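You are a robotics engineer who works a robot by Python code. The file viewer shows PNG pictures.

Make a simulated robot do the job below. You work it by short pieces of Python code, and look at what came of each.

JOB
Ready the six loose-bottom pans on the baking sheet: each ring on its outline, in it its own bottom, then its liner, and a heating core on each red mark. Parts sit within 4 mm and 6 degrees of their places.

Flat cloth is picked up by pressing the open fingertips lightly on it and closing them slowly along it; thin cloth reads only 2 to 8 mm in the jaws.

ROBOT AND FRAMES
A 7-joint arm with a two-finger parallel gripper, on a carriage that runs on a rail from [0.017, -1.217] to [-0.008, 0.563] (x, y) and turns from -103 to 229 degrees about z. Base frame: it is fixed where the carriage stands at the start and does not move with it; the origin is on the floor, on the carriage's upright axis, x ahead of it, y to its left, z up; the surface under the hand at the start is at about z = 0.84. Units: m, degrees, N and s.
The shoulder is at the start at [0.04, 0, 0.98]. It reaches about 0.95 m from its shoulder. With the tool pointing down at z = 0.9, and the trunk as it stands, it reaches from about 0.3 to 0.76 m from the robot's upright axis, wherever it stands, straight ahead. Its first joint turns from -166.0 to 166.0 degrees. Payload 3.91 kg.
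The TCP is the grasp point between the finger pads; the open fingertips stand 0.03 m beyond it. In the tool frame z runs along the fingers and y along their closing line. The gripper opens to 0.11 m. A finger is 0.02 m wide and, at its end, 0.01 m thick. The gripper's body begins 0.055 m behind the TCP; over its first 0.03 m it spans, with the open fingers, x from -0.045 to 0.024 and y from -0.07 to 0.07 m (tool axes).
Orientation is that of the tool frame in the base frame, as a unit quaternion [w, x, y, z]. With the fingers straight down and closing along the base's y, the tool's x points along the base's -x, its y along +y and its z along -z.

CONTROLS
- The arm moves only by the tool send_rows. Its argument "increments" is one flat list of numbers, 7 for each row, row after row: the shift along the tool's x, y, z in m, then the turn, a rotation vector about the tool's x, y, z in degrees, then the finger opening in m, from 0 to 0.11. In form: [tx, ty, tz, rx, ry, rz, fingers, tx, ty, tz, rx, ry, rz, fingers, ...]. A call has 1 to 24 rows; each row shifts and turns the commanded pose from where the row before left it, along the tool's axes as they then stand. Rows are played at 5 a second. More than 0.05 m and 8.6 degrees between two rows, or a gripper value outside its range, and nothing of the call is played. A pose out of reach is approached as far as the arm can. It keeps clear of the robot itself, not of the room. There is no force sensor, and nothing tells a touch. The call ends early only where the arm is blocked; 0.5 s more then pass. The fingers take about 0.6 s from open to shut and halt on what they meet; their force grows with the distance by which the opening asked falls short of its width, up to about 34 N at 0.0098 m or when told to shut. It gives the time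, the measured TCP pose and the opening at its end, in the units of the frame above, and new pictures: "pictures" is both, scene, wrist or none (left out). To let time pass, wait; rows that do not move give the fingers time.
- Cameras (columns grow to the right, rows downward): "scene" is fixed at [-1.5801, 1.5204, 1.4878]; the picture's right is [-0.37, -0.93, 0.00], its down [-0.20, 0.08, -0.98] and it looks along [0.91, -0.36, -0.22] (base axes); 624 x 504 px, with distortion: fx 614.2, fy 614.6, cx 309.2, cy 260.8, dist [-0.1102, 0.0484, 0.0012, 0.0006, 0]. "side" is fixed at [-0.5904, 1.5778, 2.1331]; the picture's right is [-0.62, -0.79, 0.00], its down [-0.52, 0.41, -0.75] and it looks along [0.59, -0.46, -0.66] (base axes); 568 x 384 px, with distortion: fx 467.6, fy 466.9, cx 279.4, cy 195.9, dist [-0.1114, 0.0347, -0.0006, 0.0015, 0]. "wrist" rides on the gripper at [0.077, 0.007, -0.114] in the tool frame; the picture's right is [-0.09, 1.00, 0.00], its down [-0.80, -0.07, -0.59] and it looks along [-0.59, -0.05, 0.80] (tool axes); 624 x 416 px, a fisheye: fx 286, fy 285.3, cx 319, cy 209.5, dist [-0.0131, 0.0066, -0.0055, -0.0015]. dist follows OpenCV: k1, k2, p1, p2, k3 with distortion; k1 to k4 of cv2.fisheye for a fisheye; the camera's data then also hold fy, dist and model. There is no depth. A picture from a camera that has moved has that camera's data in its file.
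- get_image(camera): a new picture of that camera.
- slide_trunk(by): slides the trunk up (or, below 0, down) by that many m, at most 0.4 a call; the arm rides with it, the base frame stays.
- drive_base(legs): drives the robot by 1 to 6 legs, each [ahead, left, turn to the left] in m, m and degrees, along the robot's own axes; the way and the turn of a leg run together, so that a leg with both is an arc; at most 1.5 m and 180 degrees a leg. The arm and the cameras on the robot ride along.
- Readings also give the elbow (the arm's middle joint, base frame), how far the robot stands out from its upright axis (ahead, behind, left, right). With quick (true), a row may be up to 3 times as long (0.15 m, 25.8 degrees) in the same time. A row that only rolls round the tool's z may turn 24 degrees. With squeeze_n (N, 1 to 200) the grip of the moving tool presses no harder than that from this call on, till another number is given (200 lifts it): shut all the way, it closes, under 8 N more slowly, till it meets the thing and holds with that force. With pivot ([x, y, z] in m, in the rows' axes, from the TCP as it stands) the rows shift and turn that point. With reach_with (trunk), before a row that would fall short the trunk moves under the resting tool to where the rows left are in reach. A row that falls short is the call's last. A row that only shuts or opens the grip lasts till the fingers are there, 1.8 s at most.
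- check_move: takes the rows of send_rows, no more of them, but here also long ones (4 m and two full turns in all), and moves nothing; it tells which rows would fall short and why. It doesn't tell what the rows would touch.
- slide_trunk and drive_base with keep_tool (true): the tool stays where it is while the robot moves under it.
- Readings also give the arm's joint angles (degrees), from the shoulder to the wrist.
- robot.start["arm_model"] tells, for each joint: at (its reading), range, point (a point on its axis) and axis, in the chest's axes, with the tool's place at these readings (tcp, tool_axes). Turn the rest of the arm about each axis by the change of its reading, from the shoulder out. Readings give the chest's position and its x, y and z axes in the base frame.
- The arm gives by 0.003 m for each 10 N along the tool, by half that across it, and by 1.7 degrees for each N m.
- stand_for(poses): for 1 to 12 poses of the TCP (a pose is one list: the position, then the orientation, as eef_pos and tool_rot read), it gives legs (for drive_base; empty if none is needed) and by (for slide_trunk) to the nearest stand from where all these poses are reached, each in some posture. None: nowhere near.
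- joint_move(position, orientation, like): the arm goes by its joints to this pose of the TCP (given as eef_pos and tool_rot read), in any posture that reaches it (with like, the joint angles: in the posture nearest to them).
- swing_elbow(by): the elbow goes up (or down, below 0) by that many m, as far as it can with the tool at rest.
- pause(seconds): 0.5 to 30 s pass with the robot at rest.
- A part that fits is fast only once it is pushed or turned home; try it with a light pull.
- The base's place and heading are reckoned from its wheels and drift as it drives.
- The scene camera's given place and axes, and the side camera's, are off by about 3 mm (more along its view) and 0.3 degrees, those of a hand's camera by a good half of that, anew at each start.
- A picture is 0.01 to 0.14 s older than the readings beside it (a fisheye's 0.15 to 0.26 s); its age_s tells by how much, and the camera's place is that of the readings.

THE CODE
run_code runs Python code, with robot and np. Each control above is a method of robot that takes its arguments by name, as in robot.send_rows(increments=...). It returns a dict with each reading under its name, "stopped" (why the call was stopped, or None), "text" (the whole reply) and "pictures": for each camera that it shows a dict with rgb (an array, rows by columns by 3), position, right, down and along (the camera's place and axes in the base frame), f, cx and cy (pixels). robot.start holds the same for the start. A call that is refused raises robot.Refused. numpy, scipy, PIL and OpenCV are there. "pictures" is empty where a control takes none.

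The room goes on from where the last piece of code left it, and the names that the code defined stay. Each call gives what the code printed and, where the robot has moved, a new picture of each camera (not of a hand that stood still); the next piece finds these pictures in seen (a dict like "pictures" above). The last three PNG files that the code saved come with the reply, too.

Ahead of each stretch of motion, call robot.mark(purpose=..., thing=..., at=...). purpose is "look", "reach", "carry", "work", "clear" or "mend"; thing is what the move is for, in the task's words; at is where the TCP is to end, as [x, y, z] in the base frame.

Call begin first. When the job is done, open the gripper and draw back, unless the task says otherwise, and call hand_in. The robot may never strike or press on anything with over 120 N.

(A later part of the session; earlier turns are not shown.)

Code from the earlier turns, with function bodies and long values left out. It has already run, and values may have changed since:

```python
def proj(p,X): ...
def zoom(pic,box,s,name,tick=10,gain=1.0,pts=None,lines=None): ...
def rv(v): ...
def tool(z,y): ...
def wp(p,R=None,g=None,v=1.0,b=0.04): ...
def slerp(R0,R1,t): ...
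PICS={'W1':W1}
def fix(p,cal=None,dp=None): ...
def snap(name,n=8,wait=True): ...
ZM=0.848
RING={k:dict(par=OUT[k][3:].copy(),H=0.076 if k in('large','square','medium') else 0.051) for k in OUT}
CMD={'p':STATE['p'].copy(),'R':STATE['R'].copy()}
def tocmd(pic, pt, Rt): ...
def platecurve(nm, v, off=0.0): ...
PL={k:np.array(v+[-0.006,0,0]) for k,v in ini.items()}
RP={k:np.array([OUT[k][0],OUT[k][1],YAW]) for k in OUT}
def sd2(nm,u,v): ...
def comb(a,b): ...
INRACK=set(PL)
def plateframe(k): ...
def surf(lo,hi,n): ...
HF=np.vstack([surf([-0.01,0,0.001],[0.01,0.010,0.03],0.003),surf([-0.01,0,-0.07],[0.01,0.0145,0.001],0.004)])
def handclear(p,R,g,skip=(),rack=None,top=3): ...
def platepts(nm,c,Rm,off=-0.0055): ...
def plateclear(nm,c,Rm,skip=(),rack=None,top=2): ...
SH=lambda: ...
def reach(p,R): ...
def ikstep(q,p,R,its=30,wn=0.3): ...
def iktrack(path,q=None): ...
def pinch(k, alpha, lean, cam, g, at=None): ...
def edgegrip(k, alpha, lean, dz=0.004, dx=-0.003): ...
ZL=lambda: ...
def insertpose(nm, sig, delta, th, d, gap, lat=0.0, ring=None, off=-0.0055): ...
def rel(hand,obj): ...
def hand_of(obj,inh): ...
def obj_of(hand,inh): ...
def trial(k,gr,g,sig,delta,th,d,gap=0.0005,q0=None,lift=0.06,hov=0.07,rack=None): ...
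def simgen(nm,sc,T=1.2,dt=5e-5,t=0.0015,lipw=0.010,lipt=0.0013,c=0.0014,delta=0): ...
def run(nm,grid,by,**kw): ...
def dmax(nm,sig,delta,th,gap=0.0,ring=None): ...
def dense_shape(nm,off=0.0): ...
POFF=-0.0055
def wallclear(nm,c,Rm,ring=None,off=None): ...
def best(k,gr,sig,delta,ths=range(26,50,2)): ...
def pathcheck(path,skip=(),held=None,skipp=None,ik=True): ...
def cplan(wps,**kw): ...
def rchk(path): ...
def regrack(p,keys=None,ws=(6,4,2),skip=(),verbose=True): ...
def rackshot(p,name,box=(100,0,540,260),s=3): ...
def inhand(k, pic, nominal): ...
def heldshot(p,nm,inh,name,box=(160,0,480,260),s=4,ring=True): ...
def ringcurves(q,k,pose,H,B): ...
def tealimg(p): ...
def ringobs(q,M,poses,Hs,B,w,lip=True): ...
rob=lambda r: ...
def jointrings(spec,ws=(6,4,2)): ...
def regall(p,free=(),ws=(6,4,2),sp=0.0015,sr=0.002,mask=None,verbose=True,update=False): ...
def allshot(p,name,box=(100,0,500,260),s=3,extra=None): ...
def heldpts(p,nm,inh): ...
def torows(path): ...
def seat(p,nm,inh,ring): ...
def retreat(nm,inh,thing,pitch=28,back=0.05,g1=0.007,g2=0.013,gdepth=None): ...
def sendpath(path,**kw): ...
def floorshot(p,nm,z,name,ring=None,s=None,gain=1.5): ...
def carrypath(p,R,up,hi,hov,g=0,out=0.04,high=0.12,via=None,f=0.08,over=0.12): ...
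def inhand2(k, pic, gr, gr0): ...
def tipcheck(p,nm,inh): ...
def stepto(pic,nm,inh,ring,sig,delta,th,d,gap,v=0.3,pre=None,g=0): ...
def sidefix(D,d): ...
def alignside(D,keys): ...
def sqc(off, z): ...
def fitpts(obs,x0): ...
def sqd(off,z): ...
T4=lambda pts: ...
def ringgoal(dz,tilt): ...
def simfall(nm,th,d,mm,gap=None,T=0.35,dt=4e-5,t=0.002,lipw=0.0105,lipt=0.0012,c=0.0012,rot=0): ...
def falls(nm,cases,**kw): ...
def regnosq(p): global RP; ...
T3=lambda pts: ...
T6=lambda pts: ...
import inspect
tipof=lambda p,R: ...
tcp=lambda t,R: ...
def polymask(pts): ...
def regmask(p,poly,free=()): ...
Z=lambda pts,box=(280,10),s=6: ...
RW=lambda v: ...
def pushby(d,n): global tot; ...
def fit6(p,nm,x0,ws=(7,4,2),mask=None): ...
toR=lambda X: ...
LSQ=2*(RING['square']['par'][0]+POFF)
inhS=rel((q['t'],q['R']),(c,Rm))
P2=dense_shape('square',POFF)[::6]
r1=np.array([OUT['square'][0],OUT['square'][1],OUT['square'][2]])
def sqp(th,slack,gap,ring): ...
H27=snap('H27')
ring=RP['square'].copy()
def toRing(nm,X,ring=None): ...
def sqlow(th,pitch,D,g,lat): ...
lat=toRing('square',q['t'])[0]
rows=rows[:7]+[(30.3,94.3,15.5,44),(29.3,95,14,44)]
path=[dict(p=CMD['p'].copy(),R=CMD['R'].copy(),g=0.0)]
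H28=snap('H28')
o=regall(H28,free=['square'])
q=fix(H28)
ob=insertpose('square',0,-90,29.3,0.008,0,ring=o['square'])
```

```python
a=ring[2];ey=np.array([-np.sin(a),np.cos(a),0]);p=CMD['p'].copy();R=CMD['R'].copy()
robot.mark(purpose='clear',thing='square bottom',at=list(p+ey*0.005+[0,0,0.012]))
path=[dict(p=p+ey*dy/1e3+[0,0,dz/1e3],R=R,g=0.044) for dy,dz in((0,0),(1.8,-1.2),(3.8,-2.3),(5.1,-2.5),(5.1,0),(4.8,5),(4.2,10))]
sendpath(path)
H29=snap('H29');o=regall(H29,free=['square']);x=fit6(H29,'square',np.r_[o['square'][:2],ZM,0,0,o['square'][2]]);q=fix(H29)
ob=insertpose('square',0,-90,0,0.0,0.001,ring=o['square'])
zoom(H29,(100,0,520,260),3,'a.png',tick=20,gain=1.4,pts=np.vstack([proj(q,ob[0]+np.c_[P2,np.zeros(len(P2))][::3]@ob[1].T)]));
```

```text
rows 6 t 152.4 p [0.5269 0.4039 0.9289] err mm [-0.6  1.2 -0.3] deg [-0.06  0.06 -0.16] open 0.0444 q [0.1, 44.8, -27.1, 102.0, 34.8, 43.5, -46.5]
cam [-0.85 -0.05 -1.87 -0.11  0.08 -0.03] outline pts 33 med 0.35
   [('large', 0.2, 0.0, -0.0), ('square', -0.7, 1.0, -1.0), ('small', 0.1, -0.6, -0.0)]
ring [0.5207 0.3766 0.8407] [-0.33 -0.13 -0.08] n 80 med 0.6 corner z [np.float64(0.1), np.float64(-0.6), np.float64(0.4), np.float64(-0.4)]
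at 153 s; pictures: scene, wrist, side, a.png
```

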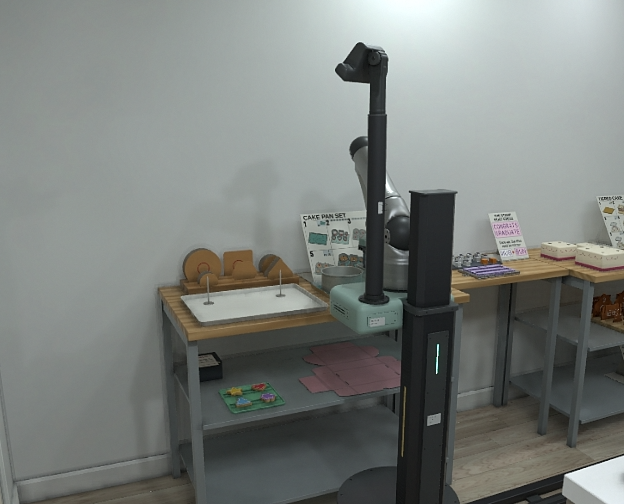

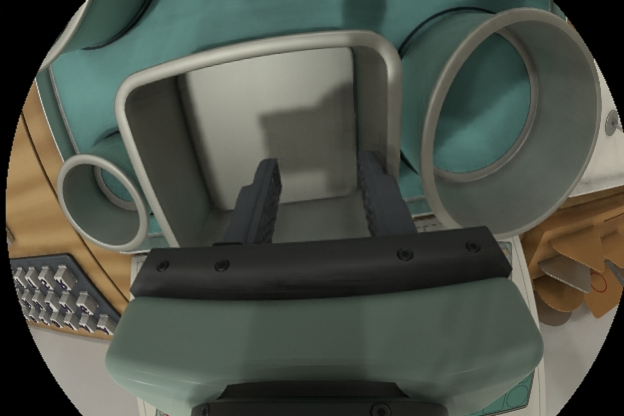

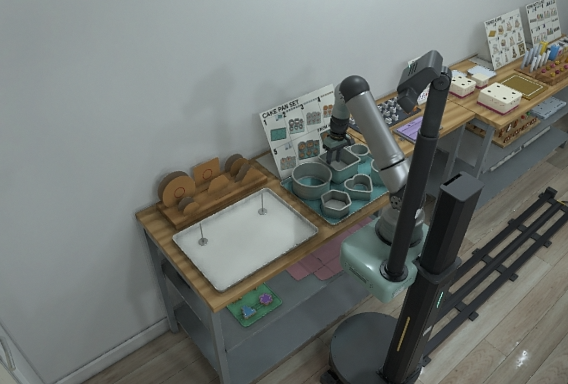

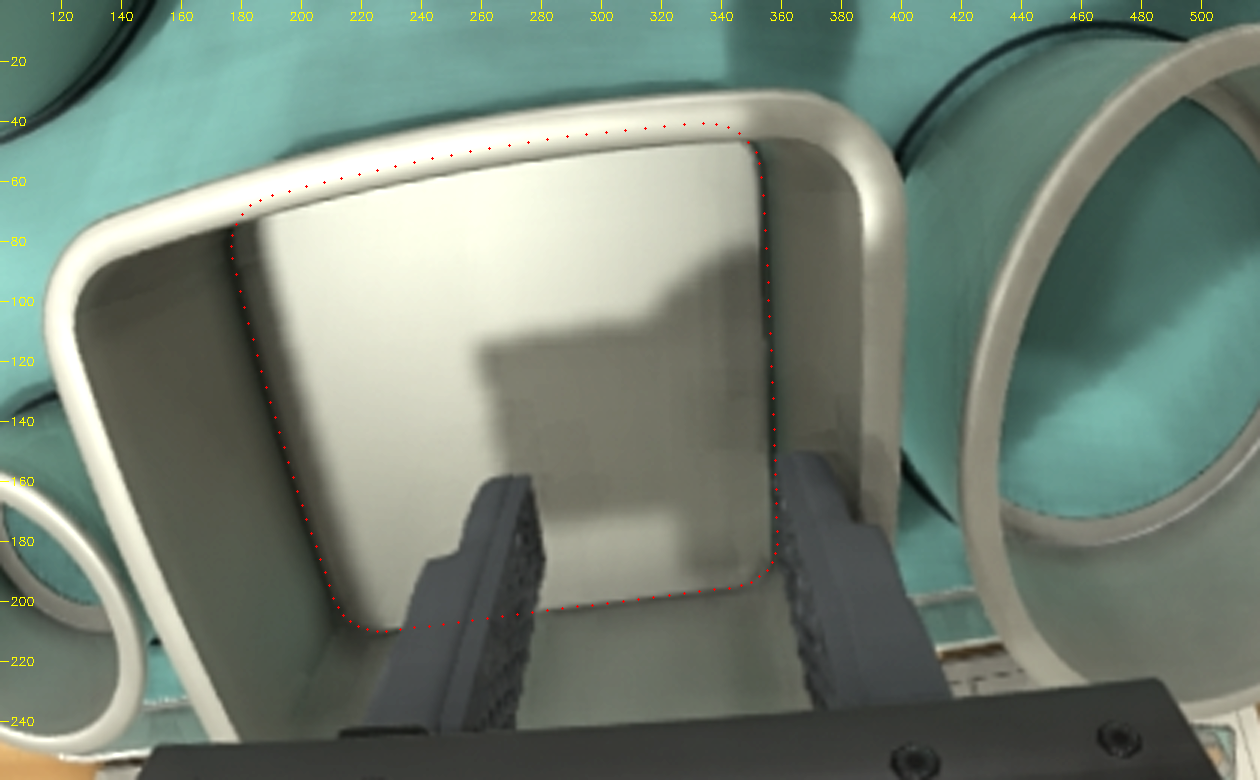

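```python
RP['square']=o['square'].copy()
for k,v in PL.items(): print(k,v[:3].round(4),round(v[3],4),np.degrees(v[4:]).round(1),k in INRACK)
print({k:RING[k]['par'] for k in RING})
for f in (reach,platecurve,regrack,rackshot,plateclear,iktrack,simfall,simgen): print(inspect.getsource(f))
zoom(PICS['H8'],(100,0,540,260),3,'a.png',tick=20,gain=1.4);
```

```text
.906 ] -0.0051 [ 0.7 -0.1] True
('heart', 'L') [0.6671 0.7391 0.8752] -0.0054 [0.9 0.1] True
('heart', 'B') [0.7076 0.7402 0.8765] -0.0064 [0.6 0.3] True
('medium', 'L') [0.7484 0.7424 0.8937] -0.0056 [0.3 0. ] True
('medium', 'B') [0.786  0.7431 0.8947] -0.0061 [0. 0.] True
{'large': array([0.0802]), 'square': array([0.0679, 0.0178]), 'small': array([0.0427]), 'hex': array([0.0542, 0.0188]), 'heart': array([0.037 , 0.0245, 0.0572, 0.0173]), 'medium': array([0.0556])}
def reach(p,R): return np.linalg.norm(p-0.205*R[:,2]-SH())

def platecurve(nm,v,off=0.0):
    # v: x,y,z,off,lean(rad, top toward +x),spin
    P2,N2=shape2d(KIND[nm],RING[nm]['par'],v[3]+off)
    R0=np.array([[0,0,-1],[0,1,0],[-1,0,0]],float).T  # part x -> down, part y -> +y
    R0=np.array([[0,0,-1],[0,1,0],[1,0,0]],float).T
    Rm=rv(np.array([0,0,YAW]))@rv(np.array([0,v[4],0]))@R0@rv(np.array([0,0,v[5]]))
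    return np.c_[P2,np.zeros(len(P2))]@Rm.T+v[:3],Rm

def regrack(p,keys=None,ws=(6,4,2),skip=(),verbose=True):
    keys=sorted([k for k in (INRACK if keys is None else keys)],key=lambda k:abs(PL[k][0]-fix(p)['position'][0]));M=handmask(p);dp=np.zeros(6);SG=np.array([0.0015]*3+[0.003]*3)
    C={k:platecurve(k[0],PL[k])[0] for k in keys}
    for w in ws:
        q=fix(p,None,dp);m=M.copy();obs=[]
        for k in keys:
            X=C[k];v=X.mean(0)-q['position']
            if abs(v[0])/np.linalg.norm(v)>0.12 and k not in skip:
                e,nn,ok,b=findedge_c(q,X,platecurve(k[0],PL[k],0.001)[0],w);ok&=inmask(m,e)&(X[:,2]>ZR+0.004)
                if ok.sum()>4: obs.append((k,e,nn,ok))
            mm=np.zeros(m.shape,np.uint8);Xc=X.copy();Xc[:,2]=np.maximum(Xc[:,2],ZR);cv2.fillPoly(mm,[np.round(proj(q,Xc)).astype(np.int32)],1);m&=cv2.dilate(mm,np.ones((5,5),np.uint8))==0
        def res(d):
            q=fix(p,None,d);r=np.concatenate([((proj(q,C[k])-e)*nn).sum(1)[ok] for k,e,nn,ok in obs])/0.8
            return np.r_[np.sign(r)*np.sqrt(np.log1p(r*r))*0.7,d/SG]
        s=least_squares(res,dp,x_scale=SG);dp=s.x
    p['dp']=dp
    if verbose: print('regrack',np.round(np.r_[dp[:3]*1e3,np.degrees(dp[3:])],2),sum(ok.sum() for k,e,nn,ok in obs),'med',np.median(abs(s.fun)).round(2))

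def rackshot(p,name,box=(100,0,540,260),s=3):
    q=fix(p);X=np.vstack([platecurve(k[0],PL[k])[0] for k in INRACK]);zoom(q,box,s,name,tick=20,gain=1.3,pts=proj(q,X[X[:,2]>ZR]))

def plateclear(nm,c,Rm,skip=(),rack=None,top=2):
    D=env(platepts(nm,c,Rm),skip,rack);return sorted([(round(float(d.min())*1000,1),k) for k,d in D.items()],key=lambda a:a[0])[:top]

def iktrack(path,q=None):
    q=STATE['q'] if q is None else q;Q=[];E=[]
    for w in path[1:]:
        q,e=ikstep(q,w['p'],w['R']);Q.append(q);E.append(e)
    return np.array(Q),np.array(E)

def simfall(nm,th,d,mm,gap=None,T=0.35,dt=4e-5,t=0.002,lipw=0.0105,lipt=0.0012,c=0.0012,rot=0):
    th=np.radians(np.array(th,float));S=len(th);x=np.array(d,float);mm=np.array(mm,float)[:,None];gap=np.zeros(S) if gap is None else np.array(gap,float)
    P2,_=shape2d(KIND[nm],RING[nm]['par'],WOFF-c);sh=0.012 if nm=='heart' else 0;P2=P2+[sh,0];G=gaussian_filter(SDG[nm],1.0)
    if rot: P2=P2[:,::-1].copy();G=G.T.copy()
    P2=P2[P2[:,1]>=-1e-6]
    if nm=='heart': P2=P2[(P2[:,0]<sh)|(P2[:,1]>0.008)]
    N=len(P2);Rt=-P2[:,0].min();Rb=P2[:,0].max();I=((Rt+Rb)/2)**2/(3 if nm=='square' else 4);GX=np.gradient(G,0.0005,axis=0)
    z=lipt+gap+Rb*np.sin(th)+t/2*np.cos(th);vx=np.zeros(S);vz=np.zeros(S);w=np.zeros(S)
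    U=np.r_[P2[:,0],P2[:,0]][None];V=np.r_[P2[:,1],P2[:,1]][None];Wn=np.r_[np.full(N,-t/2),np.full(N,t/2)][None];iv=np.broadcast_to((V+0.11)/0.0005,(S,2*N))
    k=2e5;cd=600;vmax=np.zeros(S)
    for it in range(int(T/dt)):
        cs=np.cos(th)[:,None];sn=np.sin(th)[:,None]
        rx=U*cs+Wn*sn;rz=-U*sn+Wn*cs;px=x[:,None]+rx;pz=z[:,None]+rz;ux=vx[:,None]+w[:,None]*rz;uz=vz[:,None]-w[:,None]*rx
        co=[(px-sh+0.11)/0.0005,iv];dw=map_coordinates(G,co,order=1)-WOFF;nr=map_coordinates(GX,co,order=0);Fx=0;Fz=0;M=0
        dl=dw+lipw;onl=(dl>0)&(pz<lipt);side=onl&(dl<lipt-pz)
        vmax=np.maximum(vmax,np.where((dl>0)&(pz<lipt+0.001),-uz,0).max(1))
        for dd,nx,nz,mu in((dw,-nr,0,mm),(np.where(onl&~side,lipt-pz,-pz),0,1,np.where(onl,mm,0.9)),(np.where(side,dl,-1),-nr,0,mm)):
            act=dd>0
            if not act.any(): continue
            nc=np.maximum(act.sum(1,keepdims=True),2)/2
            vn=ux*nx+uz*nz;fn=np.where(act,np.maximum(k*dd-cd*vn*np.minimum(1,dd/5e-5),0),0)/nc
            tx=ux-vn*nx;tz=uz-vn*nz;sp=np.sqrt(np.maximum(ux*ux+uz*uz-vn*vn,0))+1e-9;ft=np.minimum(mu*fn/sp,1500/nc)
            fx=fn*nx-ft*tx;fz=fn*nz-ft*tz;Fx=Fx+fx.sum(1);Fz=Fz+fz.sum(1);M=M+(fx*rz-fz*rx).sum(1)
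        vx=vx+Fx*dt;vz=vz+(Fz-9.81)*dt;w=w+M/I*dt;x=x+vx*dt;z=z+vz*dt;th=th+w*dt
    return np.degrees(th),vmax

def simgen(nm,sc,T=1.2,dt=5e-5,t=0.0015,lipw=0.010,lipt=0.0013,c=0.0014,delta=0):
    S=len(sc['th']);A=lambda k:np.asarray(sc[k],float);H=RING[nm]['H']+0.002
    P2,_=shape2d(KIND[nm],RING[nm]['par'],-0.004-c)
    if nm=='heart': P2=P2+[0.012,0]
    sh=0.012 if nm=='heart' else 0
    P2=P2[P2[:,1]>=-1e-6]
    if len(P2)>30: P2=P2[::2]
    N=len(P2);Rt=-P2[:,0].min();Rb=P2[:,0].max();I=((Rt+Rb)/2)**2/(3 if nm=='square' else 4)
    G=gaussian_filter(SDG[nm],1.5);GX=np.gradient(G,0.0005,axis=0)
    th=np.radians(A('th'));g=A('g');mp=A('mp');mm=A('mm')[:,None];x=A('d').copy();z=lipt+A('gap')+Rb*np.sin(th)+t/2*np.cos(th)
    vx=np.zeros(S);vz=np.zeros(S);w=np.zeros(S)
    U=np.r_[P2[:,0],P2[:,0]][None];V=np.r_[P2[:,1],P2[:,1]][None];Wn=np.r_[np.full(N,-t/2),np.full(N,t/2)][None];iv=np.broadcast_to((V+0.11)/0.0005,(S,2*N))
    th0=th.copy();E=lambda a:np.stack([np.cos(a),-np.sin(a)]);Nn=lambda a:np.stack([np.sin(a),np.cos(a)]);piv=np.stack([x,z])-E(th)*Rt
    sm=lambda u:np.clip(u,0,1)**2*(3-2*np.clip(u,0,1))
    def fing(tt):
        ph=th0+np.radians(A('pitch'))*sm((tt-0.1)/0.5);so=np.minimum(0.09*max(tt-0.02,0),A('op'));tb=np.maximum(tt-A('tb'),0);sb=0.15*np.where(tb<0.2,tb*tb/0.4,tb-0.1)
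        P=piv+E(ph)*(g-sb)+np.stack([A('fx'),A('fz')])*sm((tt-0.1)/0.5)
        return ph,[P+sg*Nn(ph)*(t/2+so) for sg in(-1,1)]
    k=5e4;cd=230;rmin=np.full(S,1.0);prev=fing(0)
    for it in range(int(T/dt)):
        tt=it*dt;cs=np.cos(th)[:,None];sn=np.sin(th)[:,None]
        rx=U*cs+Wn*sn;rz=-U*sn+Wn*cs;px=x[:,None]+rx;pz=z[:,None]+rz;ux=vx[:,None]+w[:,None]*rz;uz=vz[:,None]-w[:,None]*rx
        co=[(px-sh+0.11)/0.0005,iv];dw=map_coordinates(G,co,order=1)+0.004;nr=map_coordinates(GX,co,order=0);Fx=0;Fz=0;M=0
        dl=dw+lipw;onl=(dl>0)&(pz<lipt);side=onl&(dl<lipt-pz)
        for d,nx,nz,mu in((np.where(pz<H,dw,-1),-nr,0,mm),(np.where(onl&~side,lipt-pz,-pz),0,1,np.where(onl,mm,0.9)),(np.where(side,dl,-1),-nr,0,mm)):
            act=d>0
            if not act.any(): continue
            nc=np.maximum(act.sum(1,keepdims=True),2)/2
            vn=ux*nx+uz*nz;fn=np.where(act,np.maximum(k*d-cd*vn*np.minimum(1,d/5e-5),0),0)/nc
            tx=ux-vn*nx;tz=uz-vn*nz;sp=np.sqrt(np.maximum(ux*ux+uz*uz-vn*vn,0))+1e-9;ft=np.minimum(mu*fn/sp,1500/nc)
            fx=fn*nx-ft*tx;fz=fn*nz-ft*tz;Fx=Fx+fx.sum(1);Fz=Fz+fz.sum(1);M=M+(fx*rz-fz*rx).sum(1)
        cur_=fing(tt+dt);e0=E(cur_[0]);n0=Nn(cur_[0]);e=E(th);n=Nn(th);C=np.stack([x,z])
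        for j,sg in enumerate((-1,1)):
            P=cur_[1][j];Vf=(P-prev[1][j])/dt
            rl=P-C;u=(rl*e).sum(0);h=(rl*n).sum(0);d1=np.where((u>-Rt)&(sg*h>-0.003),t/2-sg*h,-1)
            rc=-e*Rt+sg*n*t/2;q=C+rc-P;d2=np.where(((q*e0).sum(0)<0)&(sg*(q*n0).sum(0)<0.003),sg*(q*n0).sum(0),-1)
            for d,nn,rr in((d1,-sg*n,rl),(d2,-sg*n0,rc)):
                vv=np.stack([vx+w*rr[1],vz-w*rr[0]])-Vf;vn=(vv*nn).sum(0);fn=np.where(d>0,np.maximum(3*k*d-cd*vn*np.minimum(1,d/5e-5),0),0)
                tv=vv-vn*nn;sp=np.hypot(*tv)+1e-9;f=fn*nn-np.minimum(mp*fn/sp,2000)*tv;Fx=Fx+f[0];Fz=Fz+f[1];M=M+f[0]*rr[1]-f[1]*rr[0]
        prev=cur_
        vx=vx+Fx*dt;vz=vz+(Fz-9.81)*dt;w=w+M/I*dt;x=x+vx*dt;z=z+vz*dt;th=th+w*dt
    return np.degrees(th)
at 153 s; pictures: a.png
```

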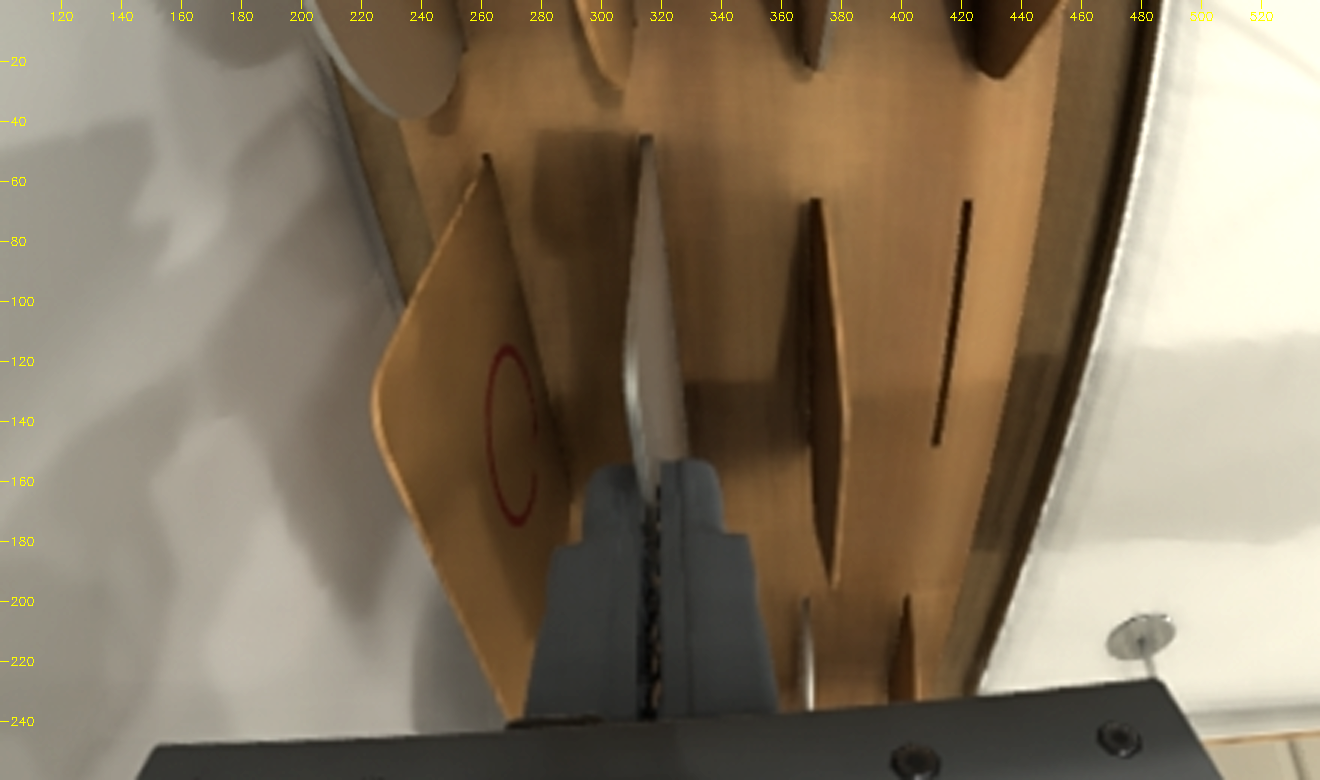

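```python
print(SH(),INRACK)
def opts(k,rack,alphas,cams=(1,-1),D=0.010,g=0.016,at=None,lim=0.735):
    for a in alphas:
        for cam in cams:
            for lean in np.arange(0,31,1):
                gr=pinch(k,a,lean,cam,D,at)
                if reach(*gr)<=lim: break
            hc=handclear(*gr,g,skip=(k,),rack=rack,top=2);wz=(gr[0]-0.205*gr[1][:,2])[2]
            if hc[0][0]>-3: print(k,'alpha',a,'cam',cam,'lean',lean,'reach %.3f wz %.3f'%(reach(*gr),wz),hc)
opts(('large','B'),INRACK,range(20,80,10))
print('without square L');opts(('large','B'),[k for k in INRACK if k!=('square','L')],range(50,90,10))
opts(('medium','B'),INRACK,range(-50,70,10))
opts(('small','B'),INRACK,range(-30,70,10))
```

```text
[0.032  0.5639 1.1404] {('small', 'L'), ('medium', 'L'), ('heart', 'B'), ('large', 'L'), ('small', 'B'), ('medium', 'B'), ('square', 'L'), ('large', 'B'), ('heart', 'L'), ('hex', 'L')}
('large', 'B') alpha 20 cam 1 lean 30 reach 0.743 wz 1.173 [(7.2, ('large', 'L'), 'finger'), (44.9, 'wall', 'finger')]
('large', 'B') alpha 20 cam -1 lean 30 reach 0.743 wz 1.173 [(7.2, ('large', 'L'), 'finger'), (44.9, 'wall', 'finger')]
('large', 'B') alpha 30 cam 1 lean 26 reach 0.733 wz 1.159 [(9.4, ('large', 'L'), 'finger'), (44.6, 'wall', 'finger')]
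('large', 'B') alpha 30 cam -1 lean 26 reach 0.733 wz 1.159 [(9.4, ('large', 'L'), 'finger'), (44.6, 'wall', 'finger')]
('large', 'B') alpha 40 cam 1 lean 20 reach 0.734 wz 1.139 [(12.8, ('large', 'L'), 'finger'), (34.7, ('square', 'L'), 'finger')]
('large', 'B') alpha 40 cam -1 lean 20 reach 0.734 wz 1.139 [(12.8, ('large', 'L'), 'finger'), (34.7, ('square', 'L'), 'finger')]
('large', 'B') alpha 50 cam 1 lean 17 reach 0.732 wz 1.106 [(14.5, ('large', 'L'), 'finger'), (17.0, ('square', 'L'), 'finger')]
('large', 'B') alpha 50 cam -1 lean 17 reach 0.732 wz 1.106 [(14.0, ('square', 'L'), 'body'), (14.5, ('large', 'L'), 'finger')]
('large', 'B') alpha 60 cam 1 lean 15 reach 0.732 wz 1.065 [(-0.5, ('square', 'L'), 'finger'), (13.5, ('medium', 'L'), 'body')]
('large', 'B') alpha 60 cam -1 lean 15 reach 0.732 wz 1.065 [(-0.5, ('square', 'L'), 'finger'), (6.7, ('hex', 'L'), 'body')]
('large', 'B') alpha 70 cam 1 lean 15 reach 0.732 wz 1.019 [(-1.0, ('square', 'L'), 'body'), (0.7, ('medium', 'L'), 'body')]
('large', 'B') alpha 70 cam -1 lean 15 reach 0.732 wz 1.019 [(-1.0, ('square', 'L'), 'body'), (-0.6, ('hex', 'L'), 'body')]
without square L
('large', 'B') alpha 50 cam 1 lean 17 reach 0.732 wz 1.106 [(14.5, ('large', 'L'), 'finger'), (31.8, 'wall', 'body')]
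('large', 'B') alpha 50 cam -1 lean 17 reach 0.732 wz 1.106 [(14.5, ('large', 'L'), 'finger'), (28.6, ('hex', 'L'), 'body')]
('large', 'B') alpha 60 cam 1 lean 15 reach 0.732 wz 1.065 [(13.5, ('medium', 'L'), 'body'), (15.6, ('large', 'L'), 'finger')]
('large', 'B') alpha 60 cam -1 lean 15 reach 0.732 wz 1.065 [(6.7, ('hex', 'L'), 'body'), (15.6, ('large', 'L'), 'finger')]
('large', 'B') alpha 70 cam 1 lean 15 reach 0.732 wz 1.019 [(0.7, ('medium', 'L'), 'body'), (3.1, ('hex', 'L'), 'body')]
('large', 'B') alpha 70 cam -1 lean 15 reach 0.732 wz 1.019 [(-0.6, ('hex', 'L'), 'body'), (15.5, ('large', 'L'), 'finger')]
('medium', 'B') alpha -50 cam 1 lean 30 reach 0.738 wz 1.052 [(-0.8, ('hex', 'L'), 'body'), (-0.3, ('square', 'L'), 'body')]
('medium', 'B') alpha -50 cam -1 lean 30 reach 0.738 wz 1.052 [(-0.1, ('square', 'L'), 'body'), (0.4, ('hex', 'L'), 'body')]
('medium', 'B') alpha -40 cam 1 lean 27 reach 0.732 wz 1.086 [(2.6, ('square', 'L'), 'body'), (8.7, ('hex', 'L'), 'body')]
('medium', 'B') alpha -40 cam -1 lean 27 reach 0.732 wz 1.086 [(5.5, ('square', 'L'), 'finger'), (8.8, ('medium', 'L'), 'finger')]
('medium', 'B') alpha -30 cam 1 lean 22 reach 0.734 wz 1.118 [(11.6, ('medium', 'L'), 'finger'), (16.7, ('square', 'L'), 'body')]
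('medium', 'B') alpha -30 cam -1 lean 22 reach 0.734 wz 1.118 [(11.6, ('medium', 'L'), 'finger'), (21.9, ('square', 'L'), 'finger')]
('medium', 'B') alpha -20 cam 1 lean 18 reach 0.732 wz 1.143 [(13.9, ('medium', 'L'), 'finger'), (31.1, ('square', 'L'), 'body')]
('medium', 'B') alpha -20 cam -1 lean 18 reach 0.732 wz 1.143 [(13.9, ('medium', 'L'), 'finger'), (31.5, 'wall', 'body')]
('medium', 'B') alpha -10 cam 1 lean 14 reach 0.733 wz 1.159 [(16.3, ('medium', 'L'), 'finger'), (24.9, 'wall', 'body')]
('medium', 'B') alpha -10 cam -1 lean 14 reach 0.733 wz 1.159 [(16.3, ('medium', 'L'), 'finger'), (24.6, 'wall', 'body')]
('medium', 'B') alpha 0 cam 1 lean 11 reach 0.733 wz 1.166 [(12.2, 'card', 'body'), (16.9, ('medium', 'L'), 'finger')]
('medium', 'B') alpha 0 cam -1 lean 11 reach 0.733 wz 1.166 [(16.9, ('medium', 'L'), 'finger'), (19.5, 'wall', 'body')]
('medium', 'B') alpha 10 cam -1 lean 9 reach 0.731 wz 1.163 [(16.1, 'wall', 'body'), (17.3, ('medium', 'L'), 'finger')]
('small', 'B') alpha -30 cam 1 lean 30 reach 0.808 wz 1.081 [(9.0, ('small', 'L'), 'finger'), (19.4, 'rack', 'finger')]
('small', 'B') alpha -30 cam -1 lean 30 reach 0.808 wz 1.081 [(9.0, ('small', 'L'), 'finger'), (19.4, 'rack', 'finger')]
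('small', 'B') alpha -20 cam 1 lean 30 reach 0.781 wz 1.098 [(8.9, ('small', 'L'), 'finger'), (21.3, ('large', 'L'), 'finger')]
('small', 'B') alpha -20 cam -1 lean 30 reach 0.781 wz 1.098 [(8.9, ('small', 'L'), 'finger'), (21.3, ('large', 'L'), 'finger')]
('small', 'B') alpha -10 cam 1 lean 30 reach 0.754 wz 1.108 [(8.9, ('small', 'L'), 'finger'), (21.4, ('large', 'L'), 'finger')]
('small', 'B') alpha -10 cam -1 lean 30 reach 0.754 wz 1.108 [(8.9, ('small', 'L'), 'finger'), (21.4, ('large', 'L'), 'finger')]
('small', 'B') alpha 0 cam 1 lean 28 reach 0.733 wz 1.116 [(9.6, ('small', 'L'), 'finger'), (21.3, ('large', 'L'), 'finger')]
('small', 'B') alpha 0 cam -1 lean 28 reach 0.733 wz 1.116 [(9.6, ('small', 'L'), 'finger'), (21.3, ('large', 'L'), 'finger')]
('small', 'B') alpha 10 cam 1 lean 19 reach 0.734 wz 1.126 [(14.1, ('small', 'L'), 'finger'), (20.4, ('large', 'L'), 'body')]
('small', 'B') alpha 10 cam -1 lean 19 reach 0.734 wz 1.126 [(14.1, ('small', 'L'), 'finger'), (20.4, ('large', 'L'), 'body')]
('small', 'B') alpha 20 cam 1 lean 12 reach 0.733 wz 1.122 [(12.3, ('large', 'L'), 'body'), (17.9, ('small', 'L'), 'finger')]
('small', 'B') alpha 20 cam -1 lean 12 reach 0.733 wz 1.122 [(12.3, ('large', 'L'), 'body'), (17.9, ('small', 'L'), 'finger')]
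('small', 'B') alpha 30 cam 1 lean 6 reach 0.734 wz 1.106 [(9.8, ('large', 'L'), 'body'), (20.5, ('small', 'L'), 'finger')]
('small', 'B') alpha 30 cam -1 lean 6 reach 0.734 wz 1.106 [(9.8, ('large', 'L'), 'body'), (20.5, ('small', 'L'), 'finger')]
('small', 'B') alpha 40 cam 1 lean 2 reach 0.734 wz 1.081 [(-0.5, ('hex', 'L'), 'body'), (10.5, ('large', 'L'), 'body')]
('small', 'B') alpha 40 cam -1 lean 2 reach 0.734 wz 1.081 [(10.4, ('large', 'L'), 'body'), (15.6, ('hex', 'L'), 'body')]
('small', 'B') alpha 50 cam 1 lean 0 reach 0.732 wz 1.048 [(3.0, ('hex', 'L'), 'body'), (13.8, ('large', 'L'), 'body')]
('small', 'B') alpha 50 cam -1 lean 0 reach 0.732 wz 1.048 [(3.0, ('hex', 'L'), 'body'), (13.9, ('large', 'L'), 'body')]
at 153 s; pictures: none, as the robot has not moved
```

```python
for k in (('heart','B'),('small','B'),('medium','B'),('large','B')): print(k,PL[k].round(4))
print(HF.min(0),HF.max(0),len(HF));print(np.unique(HF[:,1:].round(4),axis=0)[:60].tolist())
for D in (0.008,0.012,0.016):
    print('D',D)
    best(('heart','B'),pinch(('heart','B'),-30,0,-1,D,at=[-0.0674,-0.0059]),0,0,ths=range(26,50))
    best(('large','B'),pinch(('large','B'),45,0,1,D),-45,-45,ths=range(26,50))
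    best(('small','B'),pinch(('small','B'),30,0,1,D),120,-30,ths=range(30,56))
    best(('medium','B'),pinch(('medium','B'),5,0,-1,D),95,-5,ths=range(36,56))
```

```text
('heart', 'B') [ 0.7076  0.7402  0.8765 -0.0064  0.0101  0.0055]
('small', 'B') [ 0.7025  1.0341  0.8799 -0.0053  0.005  -0.    ]
('medium', 'B') [ 0.786   0.7431  0.8947 -0.0061  0.0002  0.    ]
('large', 'B') [ 0.7805  1.0356  0.9186 -0.0054  0.0143  0.    ]
[-0.01  0.   -0.07] [0.01   0.0145 0.03  ] 504
[[0.0, -0.07], [0.0, -0.0658], [0.0, -0.0616], [0.0, -0.0575], [0.0, -0.0533], [0.0, -0.0491], [0.0, -0.0449], [0.0, -0.0408], [0.0, -0.0366], [0.0, -0.0324], [0.0, -0.0282], [0.0, -0.0241], [0.0, -0.0199], [0.0, -0.0157], [0.0, -0.0115], [0.0, -0.0074], [0.0, -0.0032], [0.0, 0.001], [0.0, 0.0042], [0.0, 0.0074], [0.0, 0.0107], [0.0, 0.0139], [0.0, 0.0171], [0.0, 0.0203], [0.0, 0.0236], [0.0, 0.0268], [0.0, 0.03], [0.0033, 0.001], [0.0033, 0.0042], [0.0033, 0.0074], [0.0033, 0.0107], [0.0033, 0.0139], [0.0033, 0.0171], [0.0033, 0.0203], [0.0033, 0.0236], [0.0033, 0.0268], [0.0033, 0.03], [0.0048, -0.07], [0.0048, -0.0658], [0.0048, -0.0616], [0.0048, -0.0575], [0.0048, -0.0533], [0.0048, -0.0491], [0.0048, -0.0449], [0.0048, -0.0408], [0.0048, -0.0366], [0.0048, -0.0324], [0.0048, -0.0282], [0.0048, -0.0241], [0.0048, -0.0199], [0.0048, -0.0157], [0.0048, -0.0115], [0.0048, -0.0074], [0.0048, -0.0032], [0.0048, 0.001], [0.0067, 0.001], [0.0067, 0.0042], [0.0067, 0.0074], [0.0067, 0.0107], [0.0067, 0.0139]]
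D 0.008
('heart', 'B') sig 0 delta 0 th 37 slack -5.0..5.3 low pt from wall 2.2 reach 0.336 [(2.3, 'ring heart', 'finger'), (28.5, 'ring medium', 'body'), (35.1, 'sheet', 'finger')]
('large', 'B') sig -45 delta -45 th 32 slack -7.0..7.0 low pt from wall 5.5 reach 0.534 [(2.6, 'ring large', 'finger'), (42.2, 'corea', 'wrist'), (54.6, 'sheet', 'finger')]
('small', 'B') sig 120 delta -30 th 43 slack -6.5..6.5 low pt from wall 4.7 reach 0.719 [(1.4, 'ring small', 'finger'), (38.1, 'sheet', 'finger'), (40.9, 'side stuff', 'body')]
('medium', 'B') sig 95 delta -5 th 46 slack -8.0..8.0 low pt from wall 8.5 reach 0.594 [(1.8, 'ring medium', 'finger'), (61.9, 'sheet', 'finger'), (62.7, 'table', 'finger')]
D 0.012
('heart', 'B') sig 0 delta 0 th 37 slack -5.0..5.3 low pt from wall 2.2 reach 0.337 [(2.0, 'ring heart', 'finger'), (24.9, 'ring medium', 'body'), (33.7, 'sheet', 'body')]
('large', 'B') sig -45 delta -45 th 33 slack -7.2..7.3 low pt from wall 6.0 reach 0.531 [(3.1, 'ring large', 'finger'), (47.7, 'corea', 'wrist'), (56.0, 'sheet', 'finger')]
('small', 'B') sig 120 delta -30 th 43 slack -6.5..6.5 low pt from wall 4.7 reach 0.717 [(1.5, 'ring small', 'finger'), (37.8, 'sheet', 'finger'), (38.7, 'table', 'finger')]
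('medium', 'B') sig 95 delta -5 th 46 slack -8.0..8.0 low pt from wall 8.5 reach 0.592 [(1.1, 'ring medium', 'finger'), (59.8, 'table', 'finger'), (60.9, 'sheet', 'finger')]
D 0.016
('heart', 'B') sig 0 delta 0 th 37 slack -5.0..5.3 low pt from wall 2.2 reach 0.337 [(1.3, 'ring heart', 'finger'), (21.2, 'ring medium', 'body'), (30.3, 'sheet', 'body')]
('large', 'B') sig -45 delta -45 th 33 slack -7.2..7.3 low pt from wall 6.0 reach 0.530 [(1.3, 'ring large', 'finger'), (48.0, 'corea', 'wrist'), (54.7, 'sheet', 'finger')]
('small', 'B') sig 120 delta -30 th 45 slack -6.7..6.8 low pt from wall 5.4 reach 0.710 [(1.4, 'ring small', 'finger'), (37.7, 'table', 'finger'), (40.5, 'sheet', 'finger')]
('medium', 'B') sig 95 delta -5 th 46 slack -8.0..8.0 low pt from wall 8.5 reach 0.590 [(1.0, 'ring medium', 'finger'), (56.9, 'table', 'finger'), (60.2, 'sheet', 'finger')]
at 153 s; pictures: none, as the robot has not moved
```

```python
_fz=np.r_[np.linspace(0.03,0.001,30),np.linspace(0.0009,-0.02,12)]
FD=np.array([[x,y*(0.010 if z>=0.001 else 0.0142),z] for x in np.linspace(-0.01,0.01,5) for y in (0,1) for z in _fz])
def fingwall(nm,p,R,g,ring=None):
    X=p+np.vstack([FD+[0,g/2,0],(FD+[0,g/2,0])*[1,-1,1]])@R.T;L=toRing(nm,X,ring);s=sd2(nm,L[:,0],L[:,1])
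    return round(float(comb(abs(s+0.0008)-0.0035,L[:,2]-(RING[nm]['H']+0.0012)).min())*1e3,1)
def dmax2(nm,sig,delta,th,ring=None):
    lo,hi=0.0,0.05
    for i in range(14):
        d=(lo+hi)/2;w=wallclear(nm,*insertpose(nm,sig,delta,th,d,0,ring=ring),ring=ring)[0]
        if w>=0: lo=d
        else: hi=d
    return lo-0.001*np.sin(np.radians(th))
class Lower:
    def __init__(s,nm,sig,delta,inh,ring,t=0.002,z0=0.0003):
        s.__dict__.update(nm=nm,sig=sig,delta=delta,inh=inh,ring=ring,t=t,z0=z0)
        P2=dense_shape(nm,POFF);dd=np.array([np.cos(np.radians(delta)),np.sin(np.radians(delta))]);h=P2@dd;top=P2[h<h.min()+0.00002];s.len=h.max()-h.min()
        tip=inh[1].T@(np.array([0,0,0.02])-inh[0]);A=top[np.linalg.norm(top-tip[:2],axis=1).argmin()] if np.ptp(top,axis=0).max()>0.01 else top.mean(0)
        s.A=np.r_[A,-t/2];At=inh[0]+inh[1]@s.A;s.xA=At[0];s.D0=0.03-At[2];s.sy=np.sign(inh[1][1,2]);zp=inh[1][2];s.al=np.arctan2(dd[0]*zp[1]-dd[1]*zp[0],dd@zp[:2])
        a=ring[2]+np.radians(sig+delta);s.dn=np.array([np.cos(a),np.sin(a),0])
    def ob(s,th,gap=0.0,push=0.0): return insertpose(s.nm,s.sig,s.delta,th,dmax2(s.nm,s.sig,s.delta,th,s.ring)+push,gap+s.z0,ring=s.ring)
    def pose(s,th,pitch,D,g,f,push=0.0):
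        c,Rm=s.ob(th,0,push);A=c+Rm@s.A;pp=np.radians(pitch);Zv=np.array([0,0,1.]);nu=s.dn*np.sin(pp)+Zv*np.cos(pp);z=rv(nu*s.al*f)@(s.dn*np.cos(pp)-Zv*np.sin(pp));R=tool(z,s.sy*nu)
        return A-R@[s.xA*f,-s.sy*max(g,s.t)/2,0.03-D],R
    def thmin(s,pitch=95):
        for th in np.arange(45,10,-0.5):
            if fingwall(s.nm,*s.pose(th,pitch,0.001,0.03,0),0.03,s.ring)<0.3: return th+0.5
    def rows(s,th0,th1,D1,g1=0.034,pitch1=95,n=None):
        n=n or int(np.ceil(np.hypot(pitch1-th0,np.degrees(s.al))/7.6))+2;u=np.cumsum(np.minimum(np.minimum(np.arange(n)+1.2,(n-np.arange(n))*1.3),2.6));u/=u[-1];out=[]
        for i,v in enumerate(u):
            g=min(g1,0.004+0.006*i);out.append((th0+(th1-th0)*v**1.4,th0+(pitch1-th0)*v,s.D0+(D1-s.D0)*v**2,g,max(0,1-v*1.12)))
        return out
    def show(s,rows):
        for r in rows:
            h=s.pose(*r);c,Rm=s.ob(r[0]);Xu=h[0]+(FD*[1,s.sy,1]+[0,s.sy*r[3]/2,0])@h[1].T;L=(Xu-c)@Rm;m=sd2(s.nm,L[:,0],L[:,1])<POFF
            print(np.round([r[0],r[1],r[2]*1e3,r[3]*1e3,r[4]],1),'wall',fingwall(s.nm,*h,r[3],s.ring),'upper finger over plate',round((L[m,2].min()-s.t/2)*1e3,1) if m.any() else None,'reach %.3f'%reach(*h),handclear(*h,r[3],skip=('ring '+s.nm,),top=1))
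k=('heart','B');gr0=pinch(k,-30,0,-1,0.014,at=[-0.0674,-0.0059]);inh=rel(gr0,plateframe(k))
Lw=Lower('heart',0,0,inh,RP['heart']);print(Lw.A,Lw.xA,Lw.D0,np.degrees(Lw.al),Lw.sy,Lw.len,[Lw.thmin(p) for p in(90,95,100,105)])
Lw.show(Lw.rows(37.5,33,0.008))
for k,a,cam,sig,th0 in ((('large','B'),45,1,-45,33),(('small','B'),30,1,120,44),(('medium','B'),5,-1,95,46)):
    inh=rel(pinch(k,a,0,cam,0.013),plateframe(k));L2=Lower(k[0],sig,-a,inh,RP[k[0]]);tm=L2.thmin();print(k,L2.D0,np.degrees(L2.al),tm,'h',L2.len*np.sin(np.radians(tm)));L2.show(L2.rows(th0,tm+6,0.010))
```

```text
[-0.069  0.    -0.001] -0.005891672436745172 0.012404676001995747 29.999999999999993 -1.0 0.10038728855845247 [np.float64(30.5), np.float64(30.0), np.float64(29.5), np.float64(29.0)]
[37.4 40.2 12.4  4.   0.9] wall 3.1 upper finger over plate 1.1 reach 0.330 [(27.7, 'ring medium', 'body')]
[37.2 45.2 12.3 10.   0.9] wall 3.2 upper finger over plate 5.5 reach 0.320 [(36.0, 'ring medium', 'body')]
[36.9 51.  12.2 16.   0.7] wall 3.3 upper finger over plate 9.5 reach 0.311 [(37.0, 'sheet', 'finger')]
[36.5 56.9 11.9 22.   0.6] wall 3.2 upper finger over plate 13.2 reach 0.307 [(35.4, 'sheet', 'finger')]
[36.1 62.8 11.6 28.   0.5] wall 3.0 upper finger over plate 16.5 reach 0.306 [(33.5, 'sheet', 'finger')]
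[35.6 68.6 11.1 34.   0.4] wall 2.8 upper finger over plate 19.2 reach 0.310 [(31.8, 'sheet', 'finger')]
[35.1 74.5 10.6 34.   0.3] wall 2.4 upper finger over plate 16.5 reach 0.316 [(30.5, 'sheet', 'finger')]
[34.5 80.3 10.  34.   0.2] wall 2.0 upper finger over plate 13.9 reach 0.325 [(29.8, 'sheet', 'finger')]
[33.9 86.2  9.2 34.   0.1] wall 1.5 upper finger over plate 11.3 reach 0.336 [(29.6, 'sheet', 'finger')]
[33.3 92.1  8.4 34.   0. ] wall 0.8 upper finger over plate 8.4 reach 0.352 [(29.3, 'sheet', 'finger')]
[33. 95.  8. 34.  0.] wall 0.4 upper finger over plate 6.9 reach 0.362 [(29.3, 'sheet', 'finger')]
('large', 'B') 0.012979891768175253 0.0 22.5 h 0.05715278848225499
[32.9 35.9 13.   4.   0.9] wall 4.7 upper finger over plate 1.3 reach 0.526 [(56.3, 'sheet', 'finger')]
[32.7 41.3 12.9 10.   0.9] wall 6.2 upper finger over plate 6.0 reach 0.518 [(54.9, 'sheet', 'finger')]
[32.4 47.6 12.8 16.   0.7] wall 7.2 upper finger over plate 10.1 reach 0.509 [(52.8, 'sheet', 'finger')]
[32.  53.9 12.6 22.   0.6] wall 7.3 upper finger over plate 13.7 reach 0.501 [(50.8, 'sheet', 'finger')]
[31.6 60.2 12.4 28.   0.5] wall 7.1 upper finger over plate 16.6 reach 0.494 [(48.9, 'sheet', 'finger')]
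[31.1 66.6 12.1 34.   0.4] wall 6.8 upper finger over plate 18.7 reach 0.487 [(47.3, 'sheet', 'finger')]
[30.6 72.9 11.7 34.   0.3] wall 6.4 upper finger over plate 15.2 reach 0.483 [(45.8, 'sheet', 'finger')]
[30.  79.2 11.3 34.   0.2] wall 6.0 upper finger over plate 11.7 reach 0.480 [(44.6, 'sheet', 'finger')]
[29.4 85.5 10.8 34.   0.1] wall 5.6 upper finger over plate 8.0 reach 0.478 [(43.7, 'sheet', 'finger')]
[28.8 91.8 10.3 34.   0. ] wall 5.0 upper finger over plate 4.2 reach 0.477 [(43.1, 'sheet', 'finger')]
[28.5 95.  10.  34.   0. ] wall 4.2 upper finger over plate 2.4 reach 0.477 [(42.9, 'sheet', 'finger')]
('small', 'B') 0.012897938688574355 0.0 34.0 h 0.041657539973092024
[43.9 47.  12.9  4.   0.9] wall 2.9 upper finger over plate 1.3 reach 0.707 [(38.8, 'table', 'finger')]
[43.7 52.5 12.8 10.   0.8] wall 3.4 upper finger over plate 5.9 reach 0.693 [(38.6, 'table', 'finger')]
[43.3 59.1 12.6 16.   0.7] wall 3.8 upper finger over plate 10.0 reach 0.675 [(38.5, 'table', 'finger')]
[42.8 65.6 12.4 22.   0.5] wall 4.0 upper finger over plate 13.5 reach 0.658 [(38.6, 'table', 'finger')]
[42.3 72.1 12.  28.   0.4] wall 4.0 upper finger over plate 16.3 reach 0.640 [(39.0, 'table', 'finger')]
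[41.7 78.7 11.6 34.   0.2] wall 3.9 upper finger over plate 18.2 reach 0.623 [(35.4, 'ring square', 'finger')]
[41.  85.2 11.  34.   0.1] wall 3.8 upper finger over plate 14.7 reach 0.608 [(34.3, 'ring square', 'finger')]
[40.4 91.7 10.4 34.   0. ] wall 3.2 upper finger over plate 11.1 reach 0.594 [(32.2, 'ring square', 'finger')]
[40. 95. 10. 34.  0.] wall 2.5 upper finger over plate 9.3 reach 0.587 [(30.5, 'ring square', 'finger')]
('medium', 'B') 0.012946457771897409 0.0 28.0 h 0.0470208114380857
[45.8 48.9 12.9  4.   0.9] wall 0.6 upper finger over plate 1.3 reach 0.584 [(58.9, 'table', 'finger')]
[45.  54.2 12.9 10.   0.8] wall 1.4 upper finger over plate 5.8 reach 0.568 [(58.0, 'table', 'finger')]
[43.8 60.5 12.7 16.   0.7] wall 2.3 upper finger over plate 9.7 reach 0.549 [(56.8, 'table', 'finger')]
[42.4 66.8 12.4 22.   0.5] wall 2.9 upper finger over plate 12.9 reach 0.530 [(55.6, 'table', 'finger')]
[40.8 73.  12.  28.   0.4] wall 3.2 upper finger over plate 15.2 reach 0.510 [(53.1, 'sheet', 'finger')]
[39.  79.3 11.6 34.   0.2] wall 3.2 upper finger over plate 16.4 reach 0.491 [(50.1, 'sheet', 'finger')]
[37.1 85.6 11.  34.   0.1] wall 2.9 upper finger over plate 12.3 reach 0.474 [(47.2, 'sheet', 'finger')]
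[35.1 91.9 10.4 34.   0. ] wall 2.4 upper finger over plate 7.9 reach 0.458 [(44.4, 'sheet', 'finger')]
[34. 95. 10. 34.  0.] wall 2.2 upper finger over plate 5.7 reach 0.450 [(43.1, 'sheet', 'finger')]
at 153 s; pictures: none, as the robot has not moved
```

```python
import time
t_=time.time()
mus=[0.2,0.35,0.5,0.8]
for nm,R_,gapf in (('large',0.0747,0.0122),('medium',0.0501,0.0125),('small',0.0372,0.013)):
    Rw=R_+0.0012;cs=[]
    for th in {'large':(22.5,24,25.5,27),'medium':(28,30,32),'small':(34,36,38)}[nm]:
        d=min(gapf-Rw+R_*np.cos(np.radians(th))+0.001*np.sin(np.radians(th)),dmax2(nm,0,0,th));cs.append((th,d))
    TH=[c[0] for c in cs for m in mus];DD=[c[1] for c in cs for m in mus];MM=[m for c in cs for m in mus]
    e,v=simfall(nm,TH,DD,MM,T=0.22,dt=5e-5)
    for i,c in enumerate(cs): print(nm,c[0],'d %.1f low pt %.1f'%(c[1]*1e3,(Rw-c[1]-R_*np.cos(np.radians(c[0]))+0.001*np.sin(np.radians(c[0])))*1e3),e[4*i:4*i+4].round(0),v[4*i:4*i+4].round(2))
print(time.time()-t_)
```

```text
large 22.5 d 4.8 low pt 2.5 [-0. -0. -0. -0.] [1.32 1.32 1.33 1.05]
large 24 d 4.9 low pt 3.1 [-0. -0. -0. -0.] [1.36 1.36 1.37 0.87]
large 25.5 d 4.2 low pt 4.8 [-0. -0. -0. -0.] [1.4  1.41 1.4  0.85]
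large 27 d 3.3 low pt 6.5 [-0. -0. -0.  0.] [1.44 1.44 1.14 0.73]
medium 28 d 4.7 low pt 2.8 [-0. -0. -0. -0.] [1.19 1.19 1.2  0.75]
medium 30 d 5.0 low pt 3.4 [-0. -0. -0. -0.] [1.23 1.23 1.23 0.67]
medium 32 d 4.2 low pt 5.1 [-0. -0. -0.  0.] [1.26 1.27 1.27 0.61]
small 34 d 4.8 low pt 3.3 [-0. -0. -0. -0.] [1.12 1.11 1.12 0.58]
small 36 d 5.0 low pt 3.9 [-0. -0. -0. -0.] [1.14 1.14 1.14 0.53]
small 38 d 4.5 low pt 5.2 [-0. -0. -0.  0.] [1.16 1.16 1.17 0.54]
9.331482887268066
at 153 s; pictures: none, as the robot has not moved
```

```python
k=('heart','B');PLs=PL[k].copy();PL[k][0]-=0.001
gr0=pinch(k,-30,0,-1,0.014,at=[-0.0674,-0.0059]);gr=gr0;print(gr[0],reach(*gr),handclear(*gr,0.018,skip=(k,)))
p,R=CMD['p'].copy(),CMD['R'].copy();pre=lambda gr,b:gr[0]-gr[1][:,2]*b
w=[wp(p+[0,-0.004,0.035],R,0.044,v=0.6,b=0.01),wp(p+[0,0.0,0.10],slerp(R,gr[1],0.06),0.04,b=0.05),wp([0.58,0.70,1.08],slerp(R,gr[1],0.75),0.022,b=0.08),wp(pre(gr,0.085),gr[1],0.018,b=0.04),wp(pre(gr,0.034),gr[1],0.018,v=0.7)]
path=cplan(w);pathcheck(path);print(rchk(path));Q,E=iktrack(path);print(Q[[0,len(Q)//2,-1]].round(0),E.max())
```

```text
[0.7072 0.7536 0.9578] 0.73550134270231 [(19.1, ('heart', 'L'), 'finger'), (20.2, ('medium', 'L'), 'finger'), (40.1, ('square', 'L'), 'body')]
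rows 16 max reach 0.746 min 0.506 hand [('ring square', 5.3, 0, 'finger'), (('heart', 'B'), 21.5, 15, 'finger'), ('ring large', 22.8, 0, 'finger'), (('medium', 'L'), 26.7, 15, 'finger')]
every row is in reach
[[ -0.  43. -28. 102.  34.  45. -46.]
 [-53.  43. -58.  98.  24.  52.  43.]
 [-31.  84. -59.  18.  30.  96. 105.]] 0.001610870555674022
at 153 s; pictures: scene, wrist, side
```

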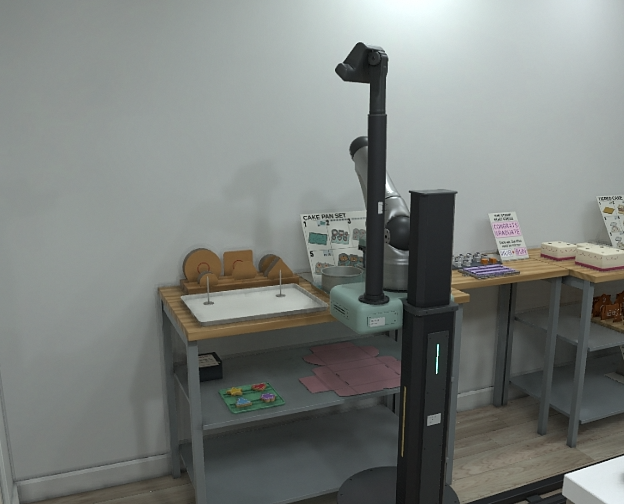

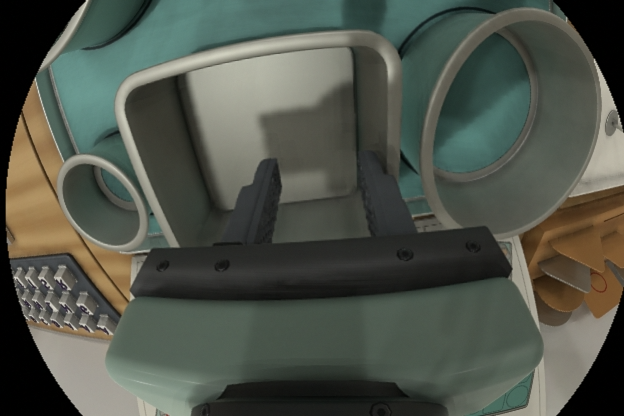

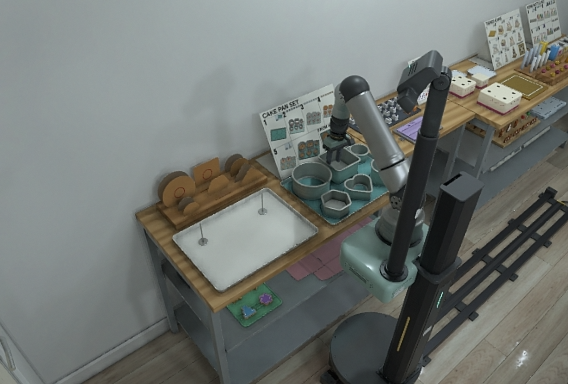

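```python
gr=pinch(k,-30,4,-1,0.014,at=[-0.0674,-0.0059]);UP=np.array([0,0,1.])
w=[wp(p+[0,-0.004,0.035],R,0.044,v=0.6,b=0.01),wp(p+[0,0.0,0.10],slerp(R,gr[1],0.06),0.04,b=0.05),wp([0.58,0.68,1.07],slerp(R,gr[1],0.75),0.022,b=0.08),wp(gr[0]+[-0.008,0,0.075],gr[1],0.018,b=0.04),wp(gr[0]+UP*0.03,gr[1],0.018,v=0.7)]
path=cplan(w);pathcheck(path);print(rchk(path));Q,E=iktrack(path);print(Q[[0,len(Q)//2,-1]].round(0),E.max())
robot.mark(purpose='reach',thing='heart bottom',at=list(gr[0]))
sendpath(path)
J1=snap('J1');regrack(J1);rackshot(J1,'a.png')
```

```text
rows 16 max reach 0.721 min 0.502 hand [('ring square', 5.2, 0, 'finger'), (('heart', 'B'), 14.1, 15, 'finger'), ('ring large', 22.7, 0, 'finger'), (('heart', 'L'), 23.2, 15, 'finger')]
every row is in reach
[[ -0.  43. -28. 102.  34.  45. -46.]
 [-51.  41. -57. 102.  26.  46.  38.]
 [-40.  79. -62.  40.  31.  82.  98.]] 0.0001630626998347055
rows 16 t 156.5 p [0.7059 0.7525 0.9877] err mm [ 0.3 -1.1 -0.1] deg [-0.11  0.02 -0.13] open 0.0186 q [-39.8, 78.5, -61.1, 39.1, 29.9, 82.1, 98.8]
regrack [-0.81  2.92 -0.16 -0.05  0.07  0.12] 117 med 0.41
at 157 s; pictures: scene, wrist, side, a.png
```

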